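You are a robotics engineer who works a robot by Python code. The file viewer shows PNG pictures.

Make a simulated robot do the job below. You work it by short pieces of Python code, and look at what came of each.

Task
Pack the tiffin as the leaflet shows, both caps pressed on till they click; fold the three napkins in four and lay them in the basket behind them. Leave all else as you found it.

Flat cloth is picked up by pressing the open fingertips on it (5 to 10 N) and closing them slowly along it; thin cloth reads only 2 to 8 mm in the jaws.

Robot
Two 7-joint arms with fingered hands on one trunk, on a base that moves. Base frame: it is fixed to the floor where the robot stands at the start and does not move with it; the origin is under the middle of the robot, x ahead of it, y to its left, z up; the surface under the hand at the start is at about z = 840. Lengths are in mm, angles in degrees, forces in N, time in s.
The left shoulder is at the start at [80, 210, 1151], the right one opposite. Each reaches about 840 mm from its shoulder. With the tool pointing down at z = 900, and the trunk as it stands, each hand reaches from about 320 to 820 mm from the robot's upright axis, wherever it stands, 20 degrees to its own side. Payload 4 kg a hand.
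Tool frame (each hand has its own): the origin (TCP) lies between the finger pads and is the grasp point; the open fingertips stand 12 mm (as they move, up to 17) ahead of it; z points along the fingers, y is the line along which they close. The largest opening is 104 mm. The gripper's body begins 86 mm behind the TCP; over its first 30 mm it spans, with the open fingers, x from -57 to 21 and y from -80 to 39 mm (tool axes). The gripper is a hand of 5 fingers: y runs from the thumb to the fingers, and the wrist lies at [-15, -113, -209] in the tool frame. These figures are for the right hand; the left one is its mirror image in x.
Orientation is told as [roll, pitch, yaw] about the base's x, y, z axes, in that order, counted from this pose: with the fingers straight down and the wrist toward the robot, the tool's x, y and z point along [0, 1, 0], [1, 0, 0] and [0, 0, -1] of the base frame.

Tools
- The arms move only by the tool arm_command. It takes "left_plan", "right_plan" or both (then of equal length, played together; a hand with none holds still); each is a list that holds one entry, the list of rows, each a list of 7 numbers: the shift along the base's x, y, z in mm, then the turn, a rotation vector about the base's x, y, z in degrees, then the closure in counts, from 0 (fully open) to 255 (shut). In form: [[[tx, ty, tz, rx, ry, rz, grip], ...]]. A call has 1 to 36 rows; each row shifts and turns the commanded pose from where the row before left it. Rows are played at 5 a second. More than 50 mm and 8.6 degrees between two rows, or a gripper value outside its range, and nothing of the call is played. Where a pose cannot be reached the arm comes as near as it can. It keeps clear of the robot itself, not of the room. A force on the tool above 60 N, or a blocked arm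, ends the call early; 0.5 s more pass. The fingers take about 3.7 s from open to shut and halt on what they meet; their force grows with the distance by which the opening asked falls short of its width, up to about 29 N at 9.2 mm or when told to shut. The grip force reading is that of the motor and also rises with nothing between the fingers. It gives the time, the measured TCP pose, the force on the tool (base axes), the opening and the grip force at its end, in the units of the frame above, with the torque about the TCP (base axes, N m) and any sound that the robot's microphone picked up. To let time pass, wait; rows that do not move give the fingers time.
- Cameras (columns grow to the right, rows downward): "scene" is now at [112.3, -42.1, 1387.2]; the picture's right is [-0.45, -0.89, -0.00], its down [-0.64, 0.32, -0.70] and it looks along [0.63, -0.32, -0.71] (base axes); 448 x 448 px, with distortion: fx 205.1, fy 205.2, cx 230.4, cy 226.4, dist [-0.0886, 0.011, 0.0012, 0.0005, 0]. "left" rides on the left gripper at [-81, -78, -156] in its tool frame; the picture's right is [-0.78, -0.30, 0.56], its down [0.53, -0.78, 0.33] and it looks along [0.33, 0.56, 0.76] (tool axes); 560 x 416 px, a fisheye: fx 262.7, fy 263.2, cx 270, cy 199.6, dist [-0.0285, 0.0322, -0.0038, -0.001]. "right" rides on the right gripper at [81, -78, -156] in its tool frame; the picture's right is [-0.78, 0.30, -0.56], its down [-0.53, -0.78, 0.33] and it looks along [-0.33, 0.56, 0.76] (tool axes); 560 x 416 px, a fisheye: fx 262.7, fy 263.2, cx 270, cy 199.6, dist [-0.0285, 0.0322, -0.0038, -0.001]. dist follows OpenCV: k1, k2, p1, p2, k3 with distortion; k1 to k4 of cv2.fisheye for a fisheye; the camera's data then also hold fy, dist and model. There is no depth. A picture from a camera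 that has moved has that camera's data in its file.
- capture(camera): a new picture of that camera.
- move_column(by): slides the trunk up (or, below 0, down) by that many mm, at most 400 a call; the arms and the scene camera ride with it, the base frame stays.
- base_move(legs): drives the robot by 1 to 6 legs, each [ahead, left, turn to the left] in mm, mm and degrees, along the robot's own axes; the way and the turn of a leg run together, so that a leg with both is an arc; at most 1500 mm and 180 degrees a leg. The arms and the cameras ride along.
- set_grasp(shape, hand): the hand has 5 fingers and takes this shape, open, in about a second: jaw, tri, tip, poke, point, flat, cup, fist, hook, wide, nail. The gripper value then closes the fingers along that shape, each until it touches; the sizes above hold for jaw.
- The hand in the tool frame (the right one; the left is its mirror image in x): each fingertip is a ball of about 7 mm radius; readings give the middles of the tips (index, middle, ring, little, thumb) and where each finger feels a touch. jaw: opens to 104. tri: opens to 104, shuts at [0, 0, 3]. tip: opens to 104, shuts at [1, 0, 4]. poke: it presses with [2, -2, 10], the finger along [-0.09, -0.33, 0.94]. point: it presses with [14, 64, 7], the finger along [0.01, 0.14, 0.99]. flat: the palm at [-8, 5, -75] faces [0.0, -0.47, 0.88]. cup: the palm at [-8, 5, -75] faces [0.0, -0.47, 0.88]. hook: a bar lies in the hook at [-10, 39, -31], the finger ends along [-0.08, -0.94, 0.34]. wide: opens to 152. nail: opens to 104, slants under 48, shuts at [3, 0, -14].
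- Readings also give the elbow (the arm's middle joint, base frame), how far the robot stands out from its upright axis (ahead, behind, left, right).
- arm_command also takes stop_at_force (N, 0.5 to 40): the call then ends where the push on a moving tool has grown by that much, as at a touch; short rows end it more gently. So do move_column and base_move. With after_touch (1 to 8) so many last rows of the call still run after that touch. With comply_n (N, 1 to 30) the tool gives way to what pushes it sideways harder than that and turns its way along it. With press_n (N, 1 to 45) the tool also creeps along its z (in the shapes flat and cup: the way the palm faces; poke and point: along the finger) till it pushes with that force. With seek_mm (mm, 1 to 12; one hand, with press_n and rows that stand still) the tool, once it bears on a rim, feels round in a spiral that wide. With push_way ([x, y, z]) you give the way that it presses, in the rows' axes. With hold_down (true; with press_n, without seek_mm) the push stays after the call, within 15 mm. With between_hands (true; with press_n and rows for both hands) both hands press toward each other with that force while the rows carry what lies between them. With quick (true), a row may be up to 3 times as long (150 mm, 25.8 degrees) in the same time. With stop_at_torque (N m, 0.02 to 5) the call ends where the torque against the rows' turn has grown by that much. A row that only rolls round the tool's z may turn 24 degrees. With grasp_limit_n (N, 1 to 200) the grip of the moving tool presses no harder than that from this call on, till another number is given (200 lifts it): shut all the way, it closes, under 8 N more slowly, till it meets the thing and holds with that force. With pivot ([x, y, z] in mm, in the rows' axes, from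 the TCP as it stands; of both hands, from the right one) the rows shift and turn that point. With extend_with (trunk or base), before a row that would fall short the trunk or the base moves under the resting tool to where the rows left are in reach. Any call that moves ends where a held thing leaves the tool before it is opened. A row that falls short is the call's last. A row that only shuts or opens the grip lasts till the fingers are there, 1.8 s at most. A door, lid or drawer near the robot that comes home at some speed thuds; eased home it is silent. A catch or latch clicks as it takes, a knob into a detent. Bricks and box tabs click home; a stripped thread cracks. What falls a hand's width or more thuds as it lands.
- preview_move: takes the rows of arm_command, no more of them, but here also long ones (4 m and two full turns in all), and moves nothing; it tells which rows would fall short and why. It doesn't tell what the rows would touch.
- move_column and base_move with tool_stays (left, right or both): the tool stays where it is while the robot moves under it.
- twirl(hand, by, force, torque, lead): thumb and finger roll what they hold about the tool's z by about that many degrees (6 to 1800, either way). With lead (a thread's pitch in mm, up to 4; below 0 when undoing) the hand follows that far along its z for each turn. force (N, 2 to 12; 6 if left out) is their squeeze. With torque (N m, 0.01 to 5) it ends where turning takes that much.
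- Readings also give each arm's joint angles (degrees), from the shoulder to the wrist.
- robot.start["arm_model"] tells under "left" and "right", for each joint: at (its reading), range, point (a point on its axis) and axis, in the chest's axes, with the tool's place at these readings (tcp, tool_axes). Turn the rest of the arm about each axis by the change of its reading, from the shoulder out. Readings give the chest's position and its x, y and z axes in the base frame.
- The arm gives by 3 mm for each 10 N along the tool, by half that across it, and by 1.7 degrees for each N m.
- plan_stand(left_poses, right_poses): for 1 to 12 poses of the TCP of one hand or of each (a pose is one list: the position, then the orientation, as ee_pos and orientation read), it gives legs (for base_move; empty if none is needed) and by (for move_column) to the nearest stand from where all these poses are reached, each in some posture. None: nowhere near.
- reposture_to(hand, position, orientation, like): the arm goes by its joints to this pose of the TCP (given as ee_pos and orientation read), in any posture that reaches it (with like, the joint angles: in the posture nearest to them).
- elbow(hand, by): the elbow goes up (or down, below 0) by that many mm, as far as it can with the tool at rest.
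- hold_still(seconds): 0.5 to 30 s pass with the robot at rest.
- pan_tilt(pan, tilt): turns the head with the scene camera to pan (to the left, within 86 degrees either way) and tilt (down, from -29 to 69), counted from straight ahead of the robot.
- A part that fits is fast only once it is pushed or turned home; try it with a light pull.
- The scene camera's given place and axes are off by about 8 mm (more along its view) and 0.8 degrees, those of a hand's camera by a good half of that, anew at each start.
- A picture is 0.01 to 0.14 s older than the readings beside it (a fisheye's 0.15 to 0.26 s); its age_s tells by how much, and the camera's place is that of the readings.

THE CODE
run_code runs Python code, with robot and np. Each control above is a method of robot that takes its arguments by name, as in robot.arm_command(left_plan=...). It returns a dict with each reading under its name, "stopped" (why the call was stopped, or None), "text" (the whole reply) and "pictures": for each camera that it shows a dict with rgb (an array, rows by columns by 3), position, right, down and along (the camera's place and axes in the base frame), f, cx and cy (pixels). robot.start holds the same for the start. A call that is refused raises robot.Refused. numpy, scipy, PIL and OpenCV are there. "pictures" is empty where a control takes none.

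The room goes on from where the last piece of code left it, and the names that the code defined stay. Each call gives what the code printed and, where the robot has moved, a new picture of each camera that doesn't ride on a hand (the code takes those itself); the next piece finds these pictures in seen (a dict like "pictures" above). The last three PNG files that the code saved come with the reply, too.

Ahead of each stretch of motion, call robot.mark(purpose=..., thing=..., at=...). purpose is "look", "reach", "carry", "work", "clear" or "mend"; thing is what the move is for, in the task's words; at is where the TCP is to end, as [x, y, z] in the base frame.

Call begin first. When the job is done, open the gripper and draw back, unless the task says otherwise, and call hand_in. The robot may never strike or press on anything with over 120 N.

Request:
begin()

```text
The code runs in /workdir/runs/start0.
time_s: 0.0
left_ee_pos: [563.2, 46.9, 1011.7]
left_orientation: [0.1, 0.1, 0.0]
left_contact_force: [0.0, 0.0, 0.0]
left_torque: [0.0, 0.0, 0.0]
left_finger_gap: 103.7
left_gripper_force: 0.1
left_shape: jaw
left_fingertips: [[-6.4, 58.1, 3.5], [11.3, 58.6, 3.8], [27.9, 60.1, 0.6], [41.9, 57.1, -19.2], [0.0, -59.3, 1.8]]
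left_joint angles: [-46.1, 62.7, 35.6, 88.6, -41.4, -98.6, -6.9]
left_elbow: [251.0, 14.9, 999.0]
right_ee_pos: [424.4, -413.5, 1061.3]
right_orientation: [0.1, 0.1, 0.0]
right_contact_force: [0.0, 0.0, 0.0]
right_torque: [0.0, 0.0, 0.0]
right_finger_gap: 103.7
right_gripper_force: 0.1
right_shape: jaw
right_fingertips: [[5.9, 58.1, 3.4], [-11.1, 59.0, 3.4], [-28.0, 58.8, 0.1], [-43.5, 57.1, -19.5], [0.2, -59.6, 1.6]]
right_joint angles: [82.8, 76.0, -48.5, 104.2, 75.7, -96.6, 10.0]
right_elbow: [101.0, -498.0, 1066.0]
trunk travel left (down, up): [-526.0, 314.0]
robot x, y, heading: [-0.7, -0.1, -0.2]
stands out: [640.0, 270.0, 300.0, 560.0]
chest position: [2.7, -2.0, 1151.2]
chest axes: [[1.0, 0.0, -0.0023], [0.0, 1.0, 0.0017], [0.0023, -0.0017, 1.0]]
head pan, tilt: [-26.7, 45.2]
at 0 s; pictures: scene
```

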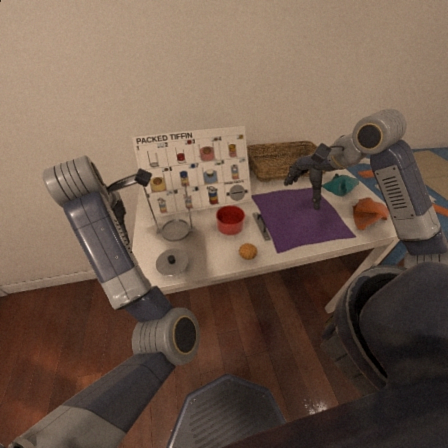

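```python
from PIL import Image
import cv2, json
print(robot.start.keys())
print(robot.start['arm_model'])
def save(rgb,name,scale=1,crop=None):
    im=Image.fromarray(rgb)
    if crop: im=im.crop(crop)
    if scale!=1: im=im.resize((int(im.width*scale),int(im.height*scale)),Image.LANCZOS)
    im.save(name)
P={}
for c in ['scene','left','right']:
    r=robot.capture(camera=c)
    P[c]=r['pictures'][c]
    print({k:v for k,v in P[c].items() if k!='rgb'})
save(P['scene']['rgb'],'s.png',4,(110,110,410,300))
save(P['left']['rgb'],'l.png',2)
save(P['right']['rgb'],'r.png',2)
```

```text
dict_keys(['stopped', 'text', 'time_s', 'left_ee_pos', 'left_orientation', 'left_contact_force', 'left_torque', 'left_finger_gap', 'left_gripper_force', 'left_shape', 'left_fingertips', 'left_joint angles', 'left_elbow', 'right_ee_pos', 'right_orientation', 'right_contact_force', 'right_torque', 'right_finger_gap', 'right_gripper_force', 'right_shape', 'right_fingertips', 'right_joint angles', 'right_elbow', 'trunk travel left (down, up)', 'robot x, y, heading', 'stands out', 'chest position', 'chest axes', 'head pan, tilt', 'pictures', 'arm_model'])
{'left': {'at': [-46.1, 62.68, 35.56, 88.59, -41.4, -98.61, -6.88], 'range': [[-107.0, 107.0], [-66.0, 124.0], [-147.0, 147.0], [2.0, 147.0], [-164.0, 164.0], [-115.0, 115.0], [-172.0, 172.0]], 'point': [[77.2, 212.1, 69.9], [77.4, 212.0, -0.1], [132.9, 154.3, -41.2], [249.0, 17.0, -151.5], [303.3, 41.3, -73.6], [444.3, 65.8, 71.8], [486.7, 65.7, 16.0]], 'axis': [[-0.0023, 0.0017, 1.0], [-0.7206, -0.6934, -0.0005], [-0.6171, 0.641, 0.4564], [-0.4023, -0.7555, 0.5171], [-0.6913, -0.1197, -0.7126], [0.0952, -0.9927, 0.0743], [-0.6048, 0.0016, 0.7964]], 'slides': [False, False, False, False, False, False, False], 'tcp': [558.6, 50.3, -137.0], 'tool_axes':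 [[0.0001, 1.0, -0.0019], [1.0, -0.0001, 0.0037], [0.0037, -0.0019, -1.0]]}, 'right': {'at': [82.82, 76.03, -48.54, 104.17, 75.75, -96.65, 10.04], 'range': [[-107.0, 107.0], [-66.0, 124.0], [-147.0, 147.0], [2.0, 147.0], [-164.0, 164.0], [-115.0, 115.0], [-172.0, 172.0]], 'point': [[77.2, -207.9, 70.6], [77.4, -208.0, 0.6], [88.3, -294.7, -20.9], [98.7, -495.7, -84.1], [160.6, -460.0, -17.0], [305.3, -424.5, 122.4], [347.6, -424.6, 66.7]], 'axis': [[0.0023, -0.0017, -1.0], [-0.9922, -0.1249, -0.0021], [0.1218, -0.9632, -0.2394], [-0.636, -0.2609, 0.7263], [0.709, 0.1739, 0.6834], [0.1387, -0.9846, 0.1067], [0.6047, -0.0012, -0.7965]], 'slides': [False, False, False, False, False, False, False], 'tcp': [419.5, -409.8, -86.4], 'tool_axes': [[0.0002, 1.0, -0.0013], [1.0, -0.0002, 0.0036], [0.0036, -0.0013, -1.0]]}}
{'position': array([ 112.3,  -42.1, 1387.2]), 'right': array([-4.493e-01, -8.934e-01, -5.000e-04]), 'down': array([-0.6352,  0.3198, -0.7031]), 'along': array([ 0.6283, -0.3155, -0.7111]), 'f': 205.1, 'cx': 230.4, 'cy': 226.4, 'fy': 205.2, 'dist': array([-0.0886,  0.011 ,  0.0012,  0.0005,  0.    ]), 'model': 'radial', 'age_s': 0.031}
{'position': array([ 487.3,  -35.2, 1167.4]), 'right': array([-0.2972, -0.7749, -0.5579]), 'down': array([-0.7765,  0.5362, -0.331 ]), 'along': array([ 0.5556,  0.3348, -0.761 ]), 'f': 262.7, 'cx': 270.0, 'cy': 199.6, 'fy': 263.2, 'dist': array([-0.0285,  0.0322, -0.0038, -0.001 ]), 'model': 'fisheye', 'age_s': 0.228}
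{'position': array([ 346.1, -332.9, 1217.3]), 'right': array([ 0.2956, -0.7777,  0.5548]), 'down': array([-0.7779, -0.5331, -0.3328]), 'along': array([ 0.5546, -0.3332, -0.7625]), 'f': 262.7, 'cx': 270.0, 'cy': 199.6, 'fy': 263.2, 'dist': array([-0.0285,  0.0322, -0.0038, -0.001 ]), 'model': 'fisheye', 'age_s': 0.21}
at 0 s; pictures: s.png, l.png, r.png
```

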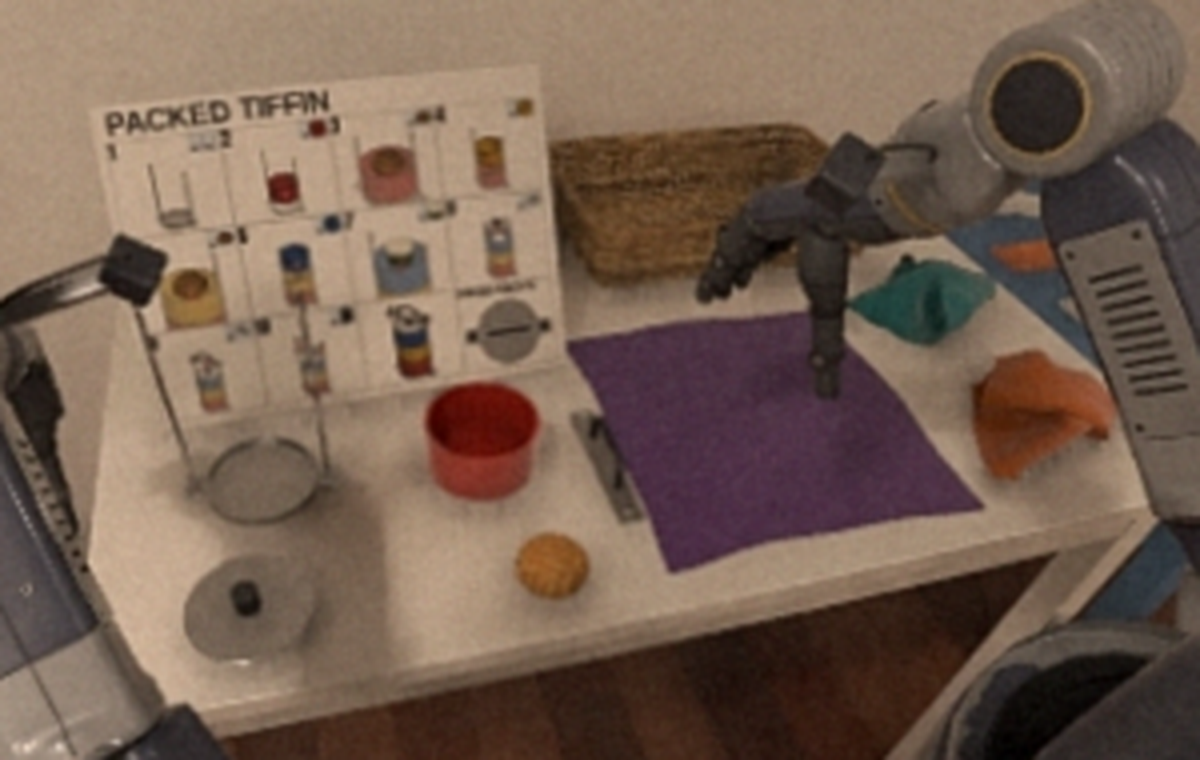

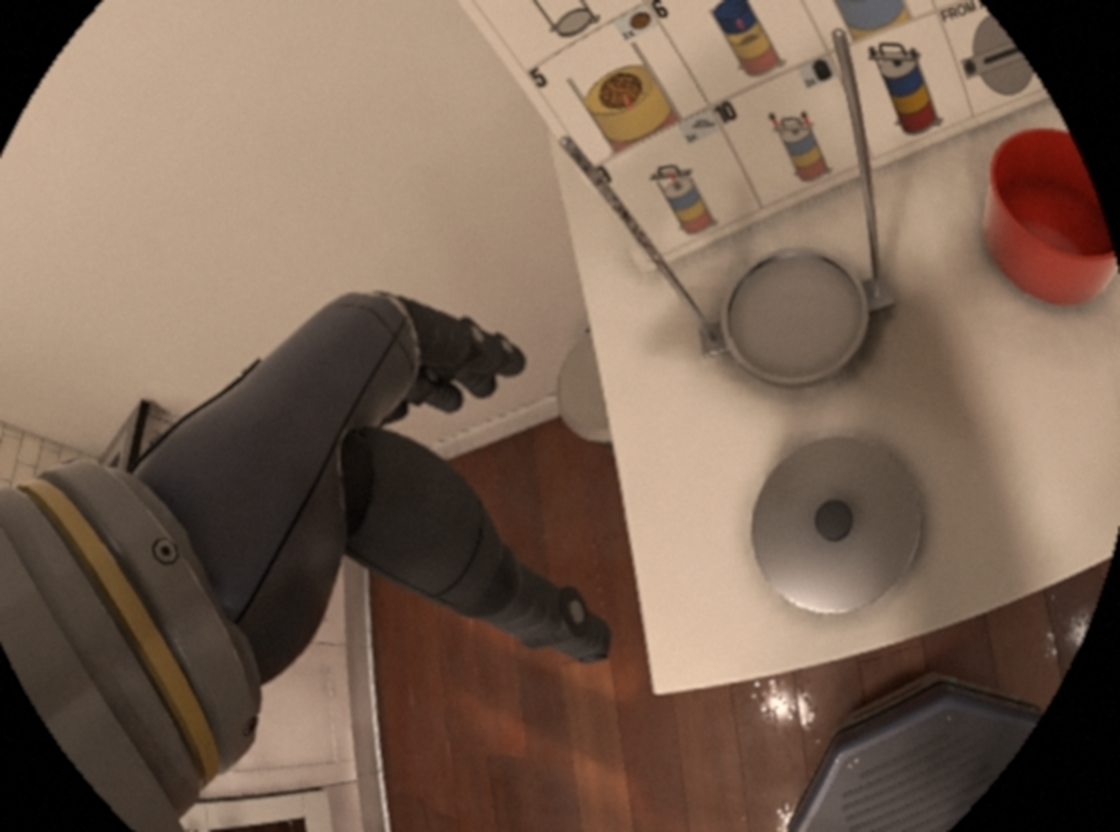

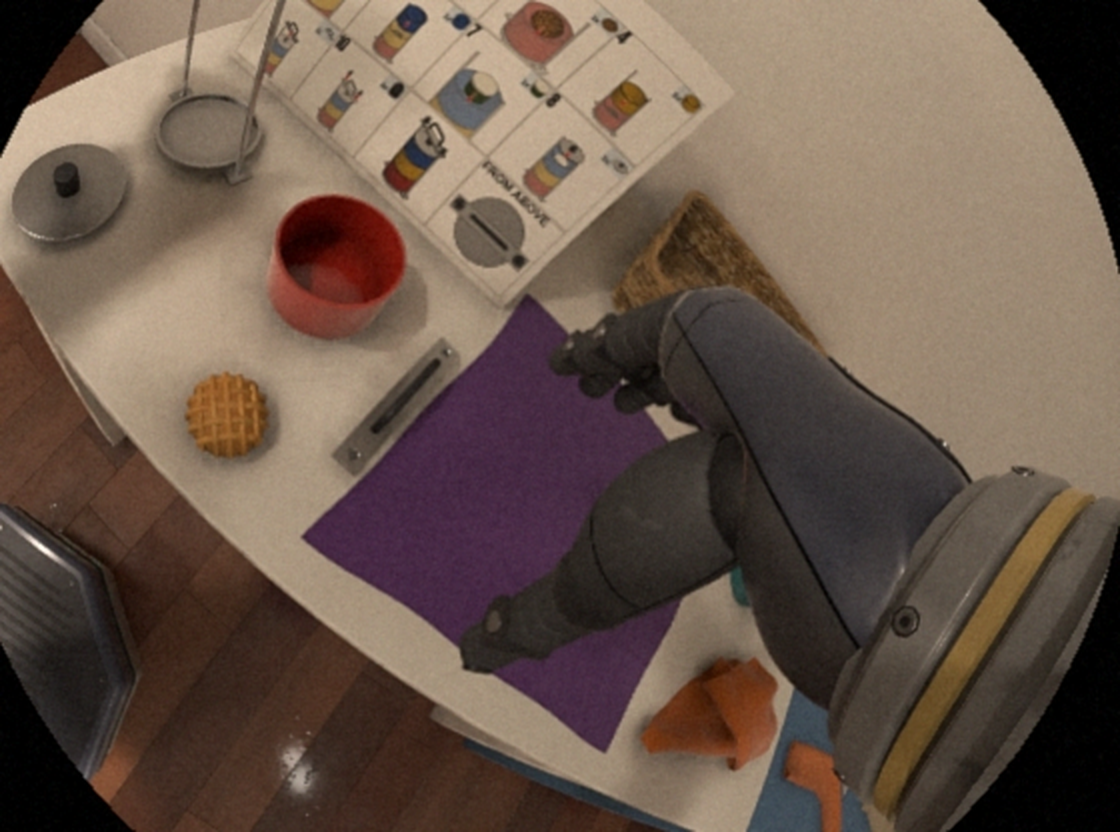

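```python
def avg(cam,n=8):
    ims=[]
    for i in range(n):
        p=robot.capture(camera=cam)['pictures'][cam]
        ims.append(p['rgb'].astype(float))
    p=dict(p); p['rgb']=np.clip(np.mean(ims,0),0,255).astype(np.uint8)
    return p
for c in ['scene','left','right']:
    P[c]=avg(c,10)
P0=dict(P)
save(P['scene']['rgb'],'s.png',9,(128,120,258,220))
save(P['left']['rgb'],'l.png',4,(230,0,560,160))
save(P['right']['rgb'],'r.png',4.5,(110,0,380,160))
```

```text
at 0 s; pictures: s.png, l.png, r.png
```

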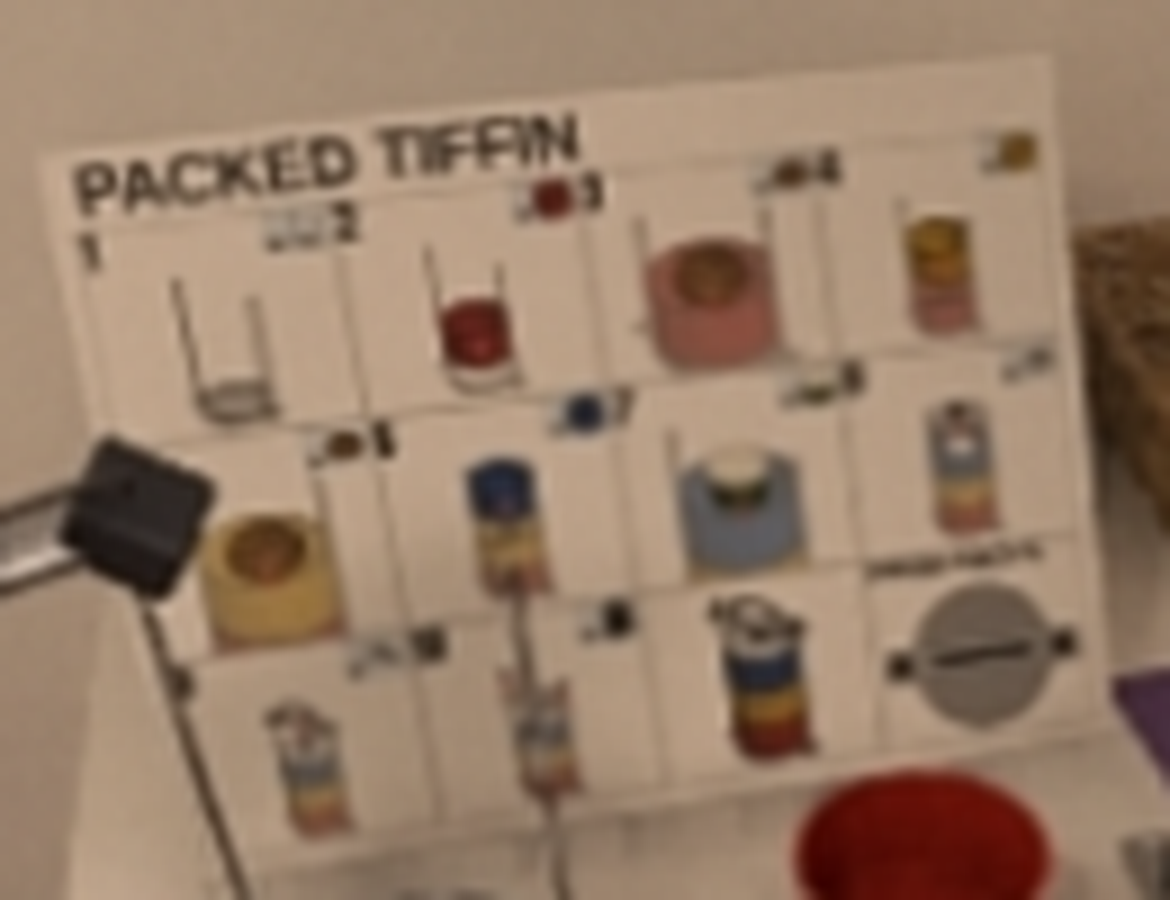

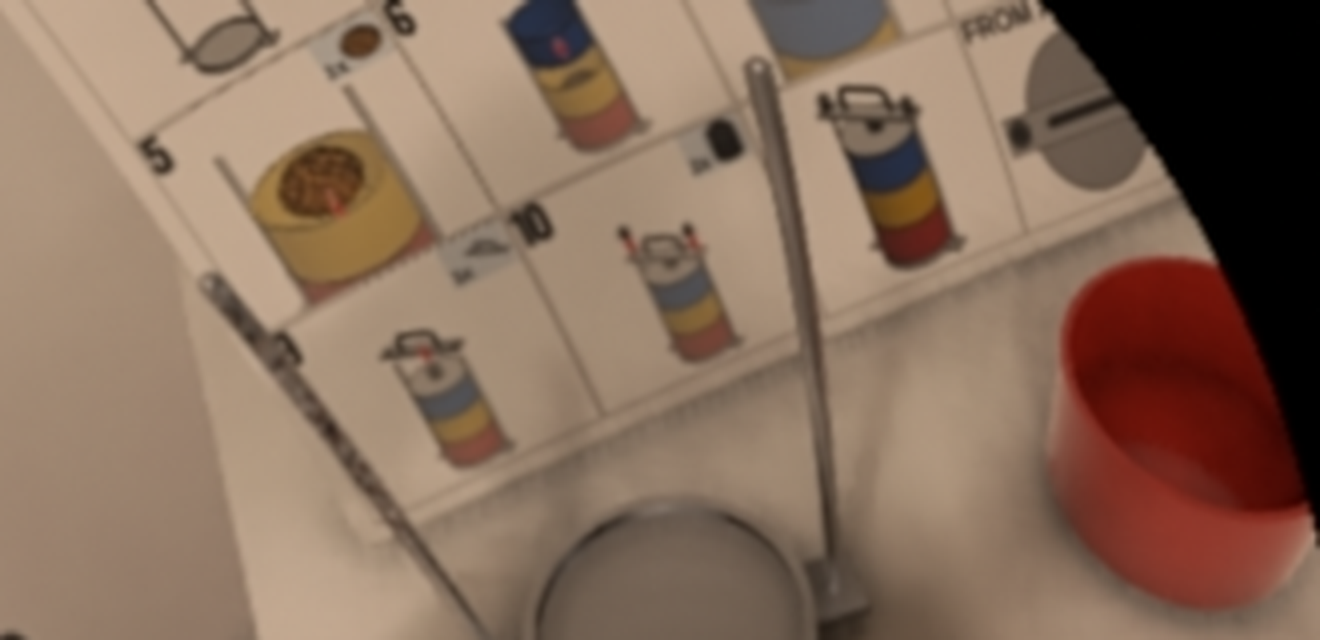

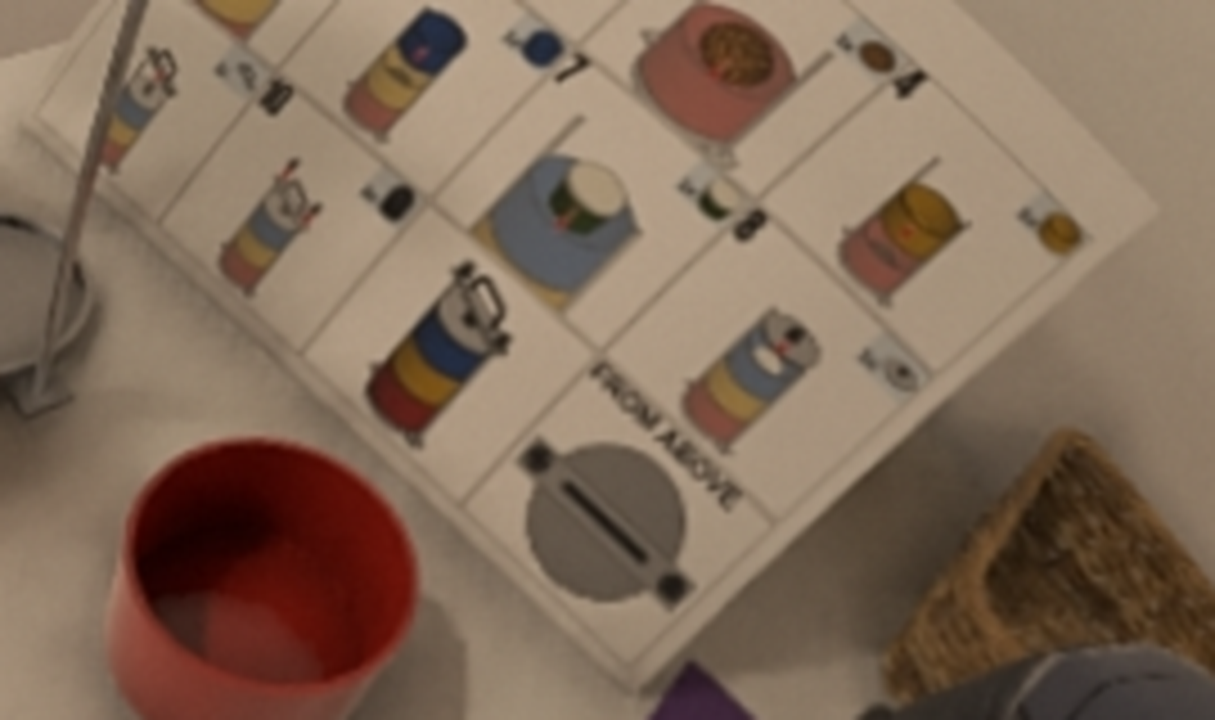

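```python
robot.mark(purpose="look",thing="the other tiffin parts",at=[424,-413,1061])
r=robot.pan_tilt(pan=-80,tilt=30)
p=avg('scene',6); PA=p
save(p['rgb'],'s1.png',2.5)
print({k:v for k,v in p.items() if k!='rgb'})
```

```text
{'position': array([  50.5, -100.5, 1412.4]), 'right': array([-0.9848, -0.1735,  0.0019]), 'down': array([-0.0886,  0.4933, -0.8653]), 'along': array([ 0.1492, -0.8524, -0.5012]), 'f': 205.1, 'cx': 230.4, 'cy': 226.4, 'fy': 205.2, 'dist': array([-0.0886,  0.011 ,  0.0012,  0.0005,  0.    ]), 'model': 'radial', 'age_s': 0.051}
at 2 s; pictures: scene, s1.png
```

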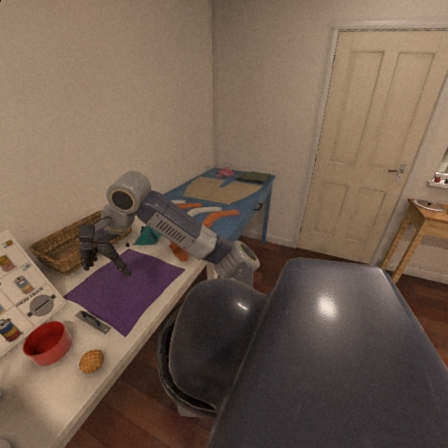

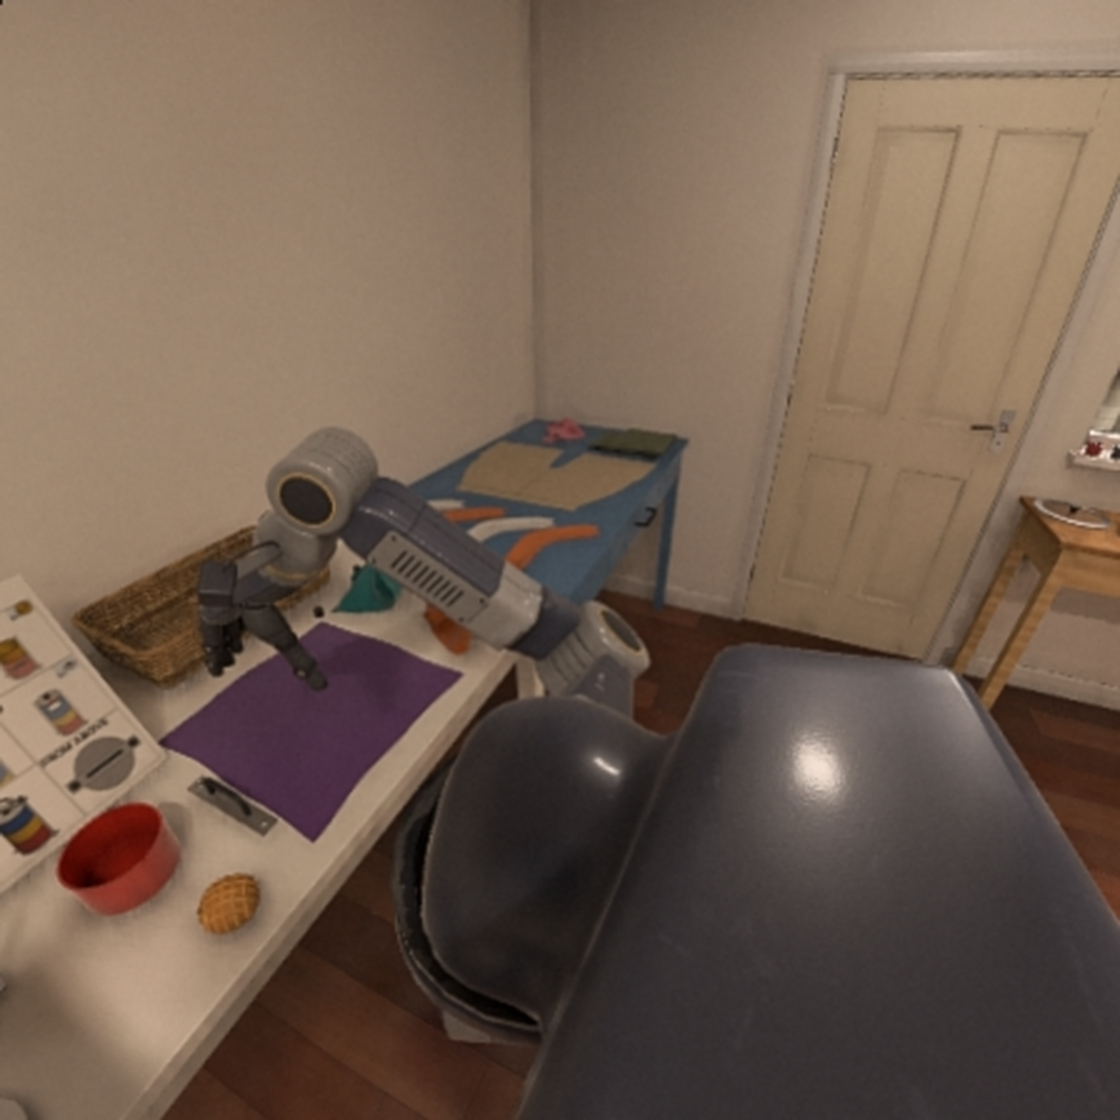

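```python
r=robot.pan_tilt(pan=84,tilt=25)
p=avg('scene',6); PB=p
save(p['rgb'],'s1.png',2.5)
print({k:v for k,v in p.items() if k!='rgb'})
```

```text
{'position': array([  44. ,   98.7, 1421.5]), 'right': array([ 0.9944, -0.1059, -0.0024]), 'down': array([-0.0467, -0.4179, -0.9073]), 'along': array([ 0.095 ,  0.9023, -0.4205]), 'f': 205.1, 'cx': 230.4, 'cy': 226.4, 'fy': 205.2, 'dist': array([-0.0886,  0.011 ,  0.0012,  0.0005,  0.    ]), 'model': 'radial', 'age_s': 0.027}
at 5 s; pictures: scene, s1.png
```

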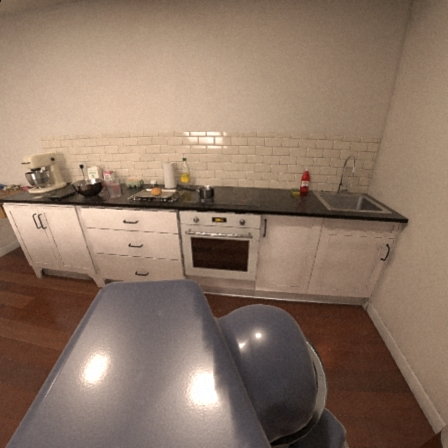

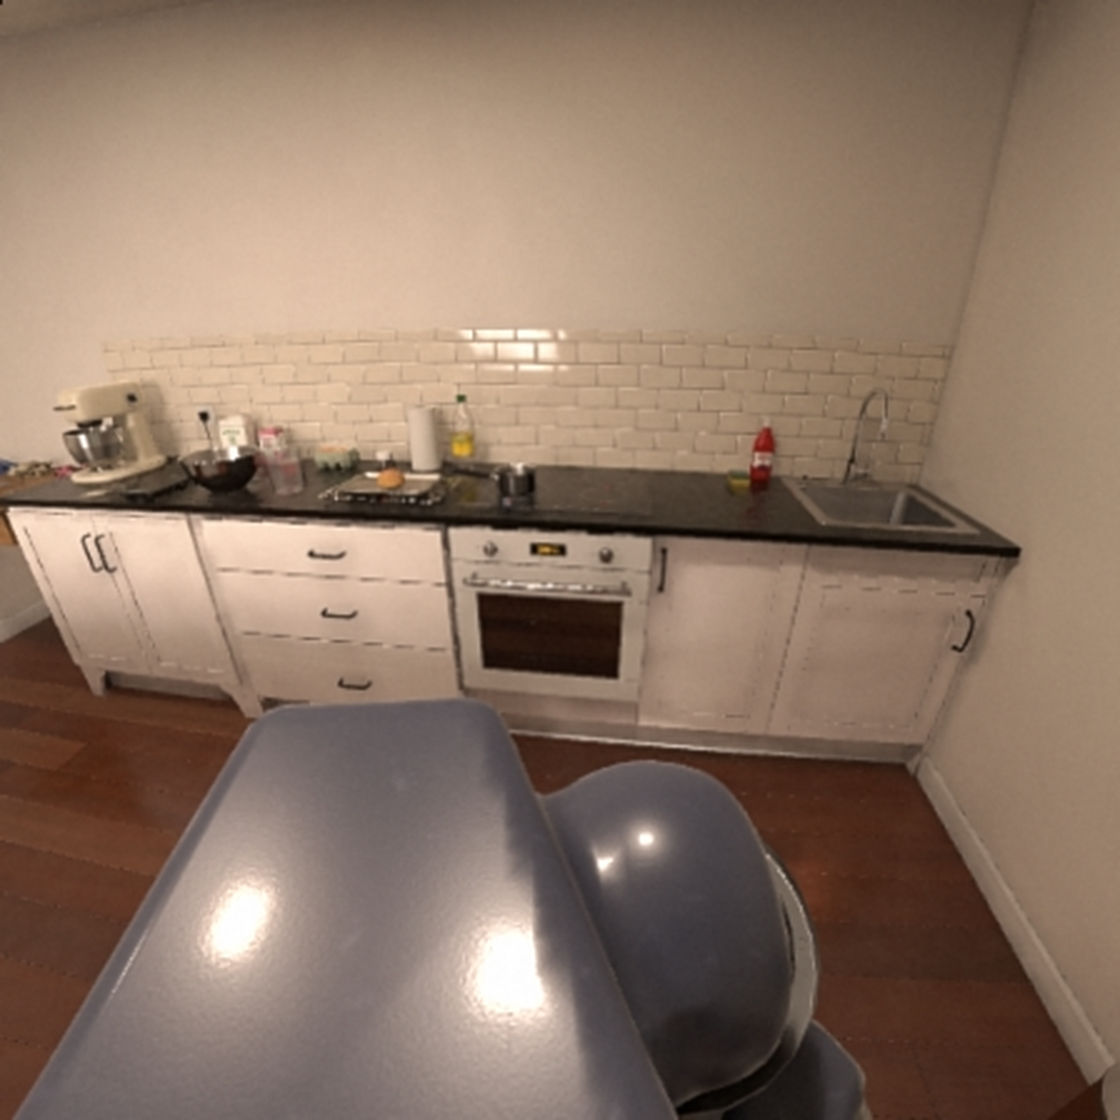

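```python
def K(p): return np.array([[p['f'],0,p['cx']],[0,p['fy'],p['cy']],[0,0,1.]])
def Rcam(p):
    R=np.array([p['right'],p['down'],p['along']],float).T
    u,s,vt=np.linalg.svd(R); return u@vt
def ray(p,uv):
    pts=np.array(uv,float).reshape(-1,1,2)
    if p['model']=='fisheye':
        q=(pts.reshape(-1,2)-[p['cx'],p['cy']])/[p['f'],p['fy']]
        td=np.linalg.norm(q,axis=1); t=td.copy(); k=p['dist']
        for i in range(20):
            t2=t*t
            f=t*(1+k[0]*t2+k[1]*t2**2+k[2]*t2**3+k[3]*t2**4)-td
            df=1+3*k[0]*t2+5*k[1]*t2**2+7*k[2]*t2**3+9*k[3]*t2**4
            t-=f/df
        d=np.c_[q/np.maximum(td,1e-9)[:,None]*np.sin(t)[:,None],np.cos(t)]
    else:
        q=cv2.undistortPointsIter(pts,K(p),np.array(p['dist']),None,None,(3,100,1e-9)).reshape(-1,2)
        d=np.c_[q,np.ones(len(q))]
    d=d@Rcam(p).T
    d/=np.linalg.norm(d,axis=1)[:,None]
    return d if np.ndim(uv)>1 else d[0]
def bp(p,uv,z):
    d=ray(p,uv); o=np.array(p['position'])
    t=(z-o[2])/d[...,2]
    return o+d*np.asarray(t)[...,None]
def proj(p,X):
    X=np.array(X,float); one=X.ndim==1
    c=(X.reshape(-1,3)-p['position'])@Rcam(p)
    k=p['dist']
    if p['model']=='fisheye':
        r=np.hypot(c[:,0],c[:,1]); t=np.arctan2(r,c[:,2]); t2=t*t
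        td=t*(1+k[0]*t2+k[1]*t2**2+k[2]*t2**3+k[3]*t2**4)
        q=c[:,:2]/np.maximum(r,1e-9)[:,None]*td[:,None]
    else:
        x=c[:,0]/c[:,2];y=c[:,1]/c[:,2];r2=x*x+y*y
        rad=1+k[0]*r2+k[1]*r2**2+k[4]*r2**3
        q=np.c_[x*rad+2*k[2]*x*y+k[3]*(r2+2*x*x), y*rad+k[2]*(r2+2*y*y)+2*k[3]*x*y]
    uv=q*[p['f'],p['fy']]+[p['cx'],p['cy']]
    return uv[0] if one else uv
def tri(obs):
    A=np.zeros((3,3));b=np.zeros(3)
    for p,uv in obs:
        d=ray(p,uv);M=np.eye(3)-np.outer(d,d);A+=M;b+=M@p['position']
    X=np.linalg.solve(A,b)
    return X,[np.round(proj(p,X)-uv,1) for p,uv in obs]
np.set_printoptions(precision=1,suppress=True,linewidth=150)
def ortho(p,xr,yr,z,res=1.0,grid=50,name=None,marks=None):
    # top view: up = +x, left = +y
    xs=np.arange(xr[1],xr[0],-res); ys=np.arange(yr[1],yr[0],-res)
    Y,X=np.meshgrid(ys,xs)
    uv=proj(p,np.c_[X.ravel(),Y.ravel(),np.full(X.size,z)]).reshape(len(xs),len(ys),2).astype(np.float32)
    im=cv2.remap(p['rgb'],uv[...,0],uv[...,1],cv2.INTER_CUBIC)
    im=im.copy()
    if grid:
        ov=im.copy()
        for x in np.arange(np.ceil(xr[0]/grid)*grid,xr[1],grid):
            v=int(round((xr[1]-x)/res)); cv2.line(ov,(0,v),(im.shape[1],v),(0,255,255),1); cv2.putText(im,str(int(x)),(2,v-2),0,0.45,(255,255,0),1);cv2.putText(ov,str(int(x)),(2,v-2),0,0.45,(255,255,0),1)
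        for y in np.arange(np.ceil(yr[0]/grid)*grid,yr[1],grid):
            u=int(round((yr[1]-y)/res)); cv2.line(ov,(u,0),(u,im.shape[0]),(0,255,255),1); cv2.putText(im,str(int(y)),(u+2,12),0,0.45,(255,255,0),1);cv2.putText(ov,str(int(y)),(u+2,12),0,0.45,(255,255,0),1)
        im=cv2.addWeighted(im,0.75,ov,0.25,0)
    if marks is not None:
        for m in marks:
            cv2.drawMarker(im,(int(round((yr[1]-m[1])/res)),int(round((xr[1]-m[0])/res))),(0,255,0),cv2.MARKER_CROSS,10,1)
    if name: Image.fromarray(im).save(name)
    return im
ortho(P0['scene'],(250,900),(-800,150),840,0.75,name='o.png')
save(PB['rgb'],'s1.png',6,(0,140,220,230))
save(PA['rgb'],'s2.png',6,(20,150,300,300))
```

```text
at 5 s; pictures: o.png, s1.png, s2.png
```

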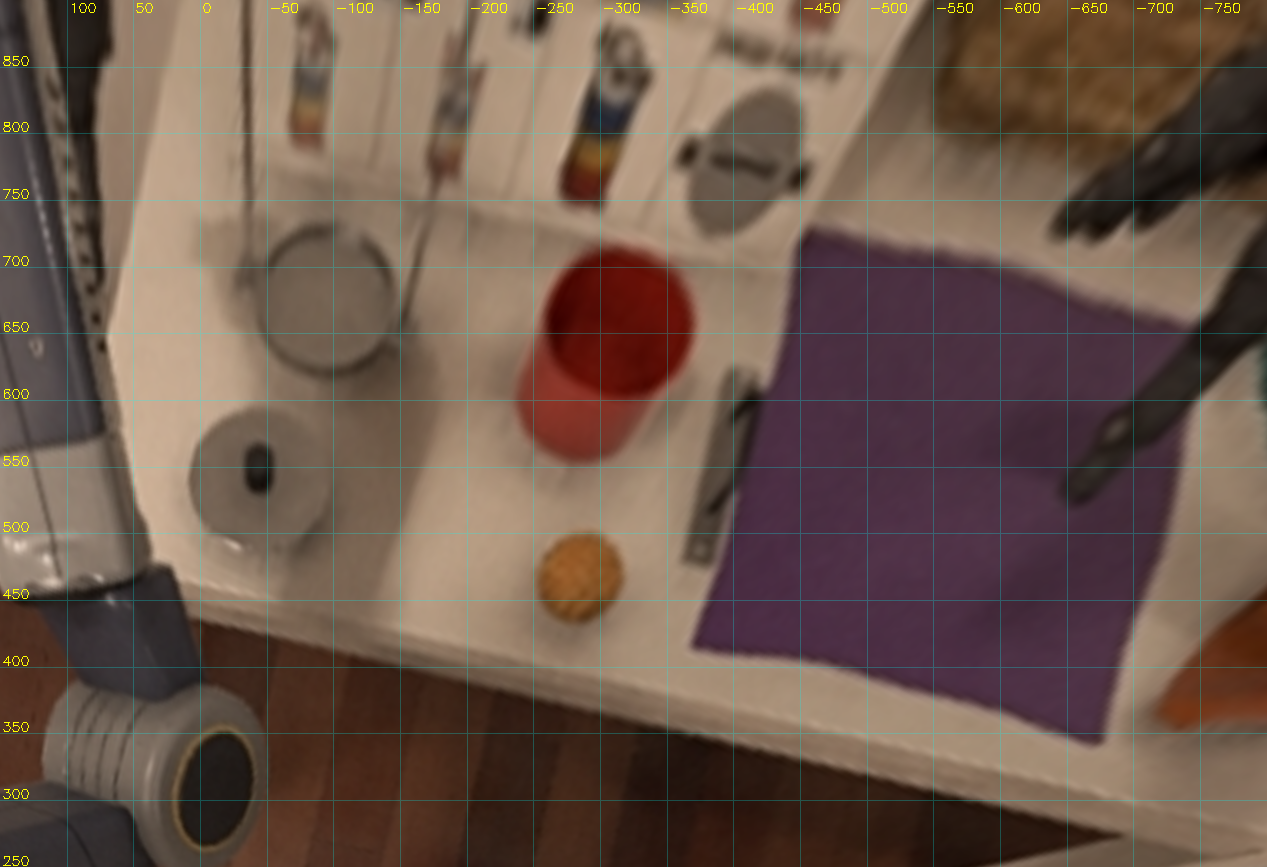

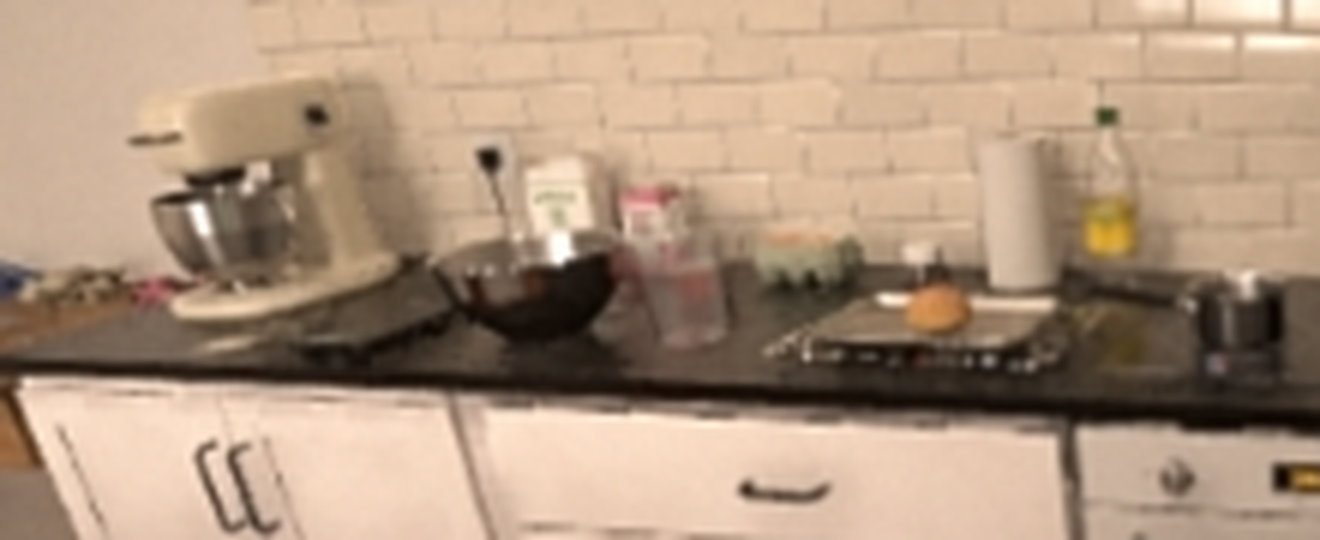

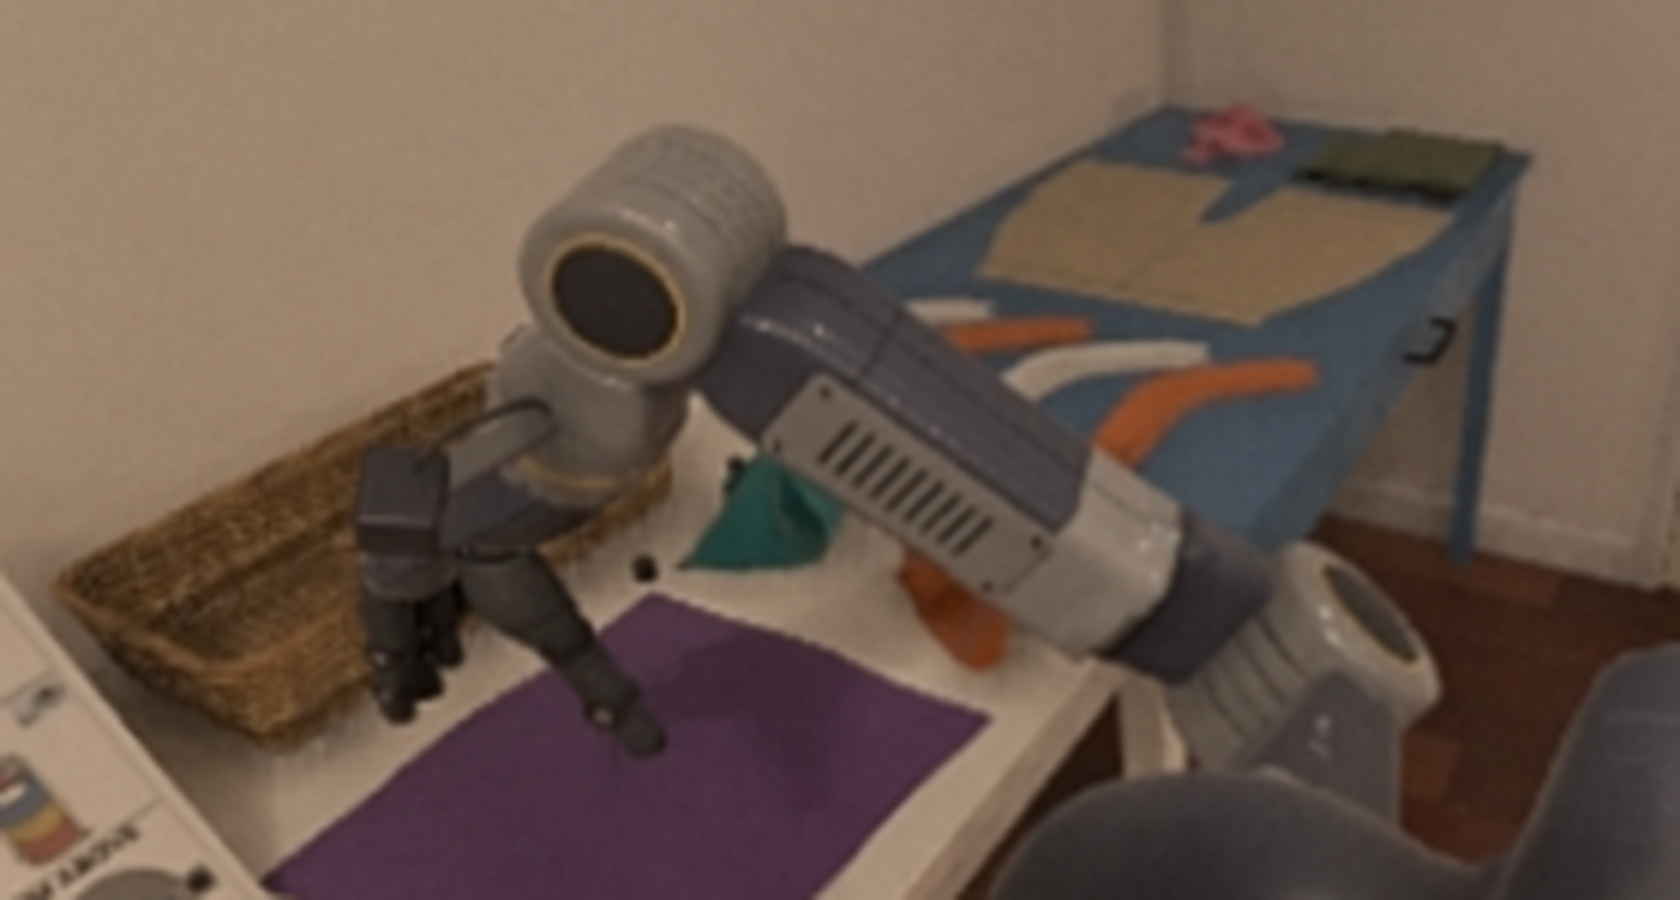

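```python
S,L,Rr=P0['scene'],P0['left'],P0['right']
print('leaflet TR',tri([(S,(244.7,126.1)),(Rr,(367.1,45.6)),(PA,(20/2.5,575/2.5))]))
print('leaflet BR',tri([(S,(251.8,201.3)),(Rr,(251,153)),(PA,(166/2.5,755/2.5))]))
print('napkin FL',tri([(S,(110+568/4,110+342/4)),(Rr,(527/2,295/2)),(PA,(162/2.5,742/2.5))]))
print('napkin NL',tri([(S,(110+670/4,110+573/4)),(Rr,(302/2,538/2)),(PA,(313/2.5,841/2.5))]))
print('napkin NR',tri([(S,(110+984/4,110+508/4)),(Rr,(606/2,752/2)),(PA,(462/2.5,675/2.5))]))
print('knob',tri([(S,(110+246/4,110+594/4)),(Rr,(66/2,173/2)),(L,(834/2,520/2))]))
print('rod R top',tri([(S,(128+518/9,120+595/9)),(L,(230+757/4,66/4))]))
print('rod R base',tri([(S,(110+326/4,110+478/4)),(L,(877/2,293/2)),(Rr,(238/2,175/2))]))
print('rod L base',tri([(S,(110+195/4,110+487/4)),(L,(713/2,338/2)),(Rr,(183/2,97/2))]))
print('table corner', bp(L,(655/2,694/2),840), bp(L,(548/2,130/2),840))
print('table', bp(S,(110+945/4,110+238/4),840),bp(S,(110+1150/4,110+505/4),840))
ortho(P0['scene'],(150,1100),(-1200,200),840,1.1,name='o.png',grid=100)
ortho(PA,(150,1100),(-1200,200),840,1.1,name='o2.png',grid=100)
save(P0['scene']['rgb'],'s.png',3)
```

```text
leaflet TR (array([ 796.5, -446.7, 1119.6]), [array([ 0.3, -0.4]), array([3., 0.]), array([-0.6,  2.2])])
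leaflet BR (array([ 659. , -417.5,  872.9]), [array([ 0.9, -1. ]), array([ 0.7, -0.2]), array([-0.4,  2. ])])
napkin FL (array([ 684.5, -433.9,  876.2]), [array([ 0.9, -0.4]), array([0.8, 0.4]), array([-1.2,  1.4])])
napkin NL (array([ 403.3, -364.4,  857. ]), [array([ 1.4, -0.7]), array([ 0.6, -0.4]), array([-0.8,  2. ])])
napkin NR (array([ 336.8, -674.9,  847.6]), [array([ 1.5, -1.1]), array([-0.4, -0.8]), array([-0.1,  1.3])])
knob (array([522.3, -42.7, 874.1]), [array([-0.9,  0.6]), array([ 2.3, -1.6]), array([3. , 1.9])])
rod R top (array([ 648.3, -156.7, 1031.7]), [array([-0.1, -1. ]), array([1.3, 3.5])])
rod R base (array([ 633.4, -146.5,  849.5]), [array([0.2, 0.7]), array([0.6, 0.8]), array([ 1.3, -1.8])])
rod L base (array([671.8, -34.8, 854.2]), [array([-0.1,  0.7]), array([1.5, 1.5]), array([ 1.8, -2.1])])
table corner [481.6 107.3 840. ] [1042.4  -24.6  840. ]
table [  701.8 -1043.2   840. ] [ 264.4 -828.4  840. ]
at 5 s; pictures: o.png, o2.png, s.png
```

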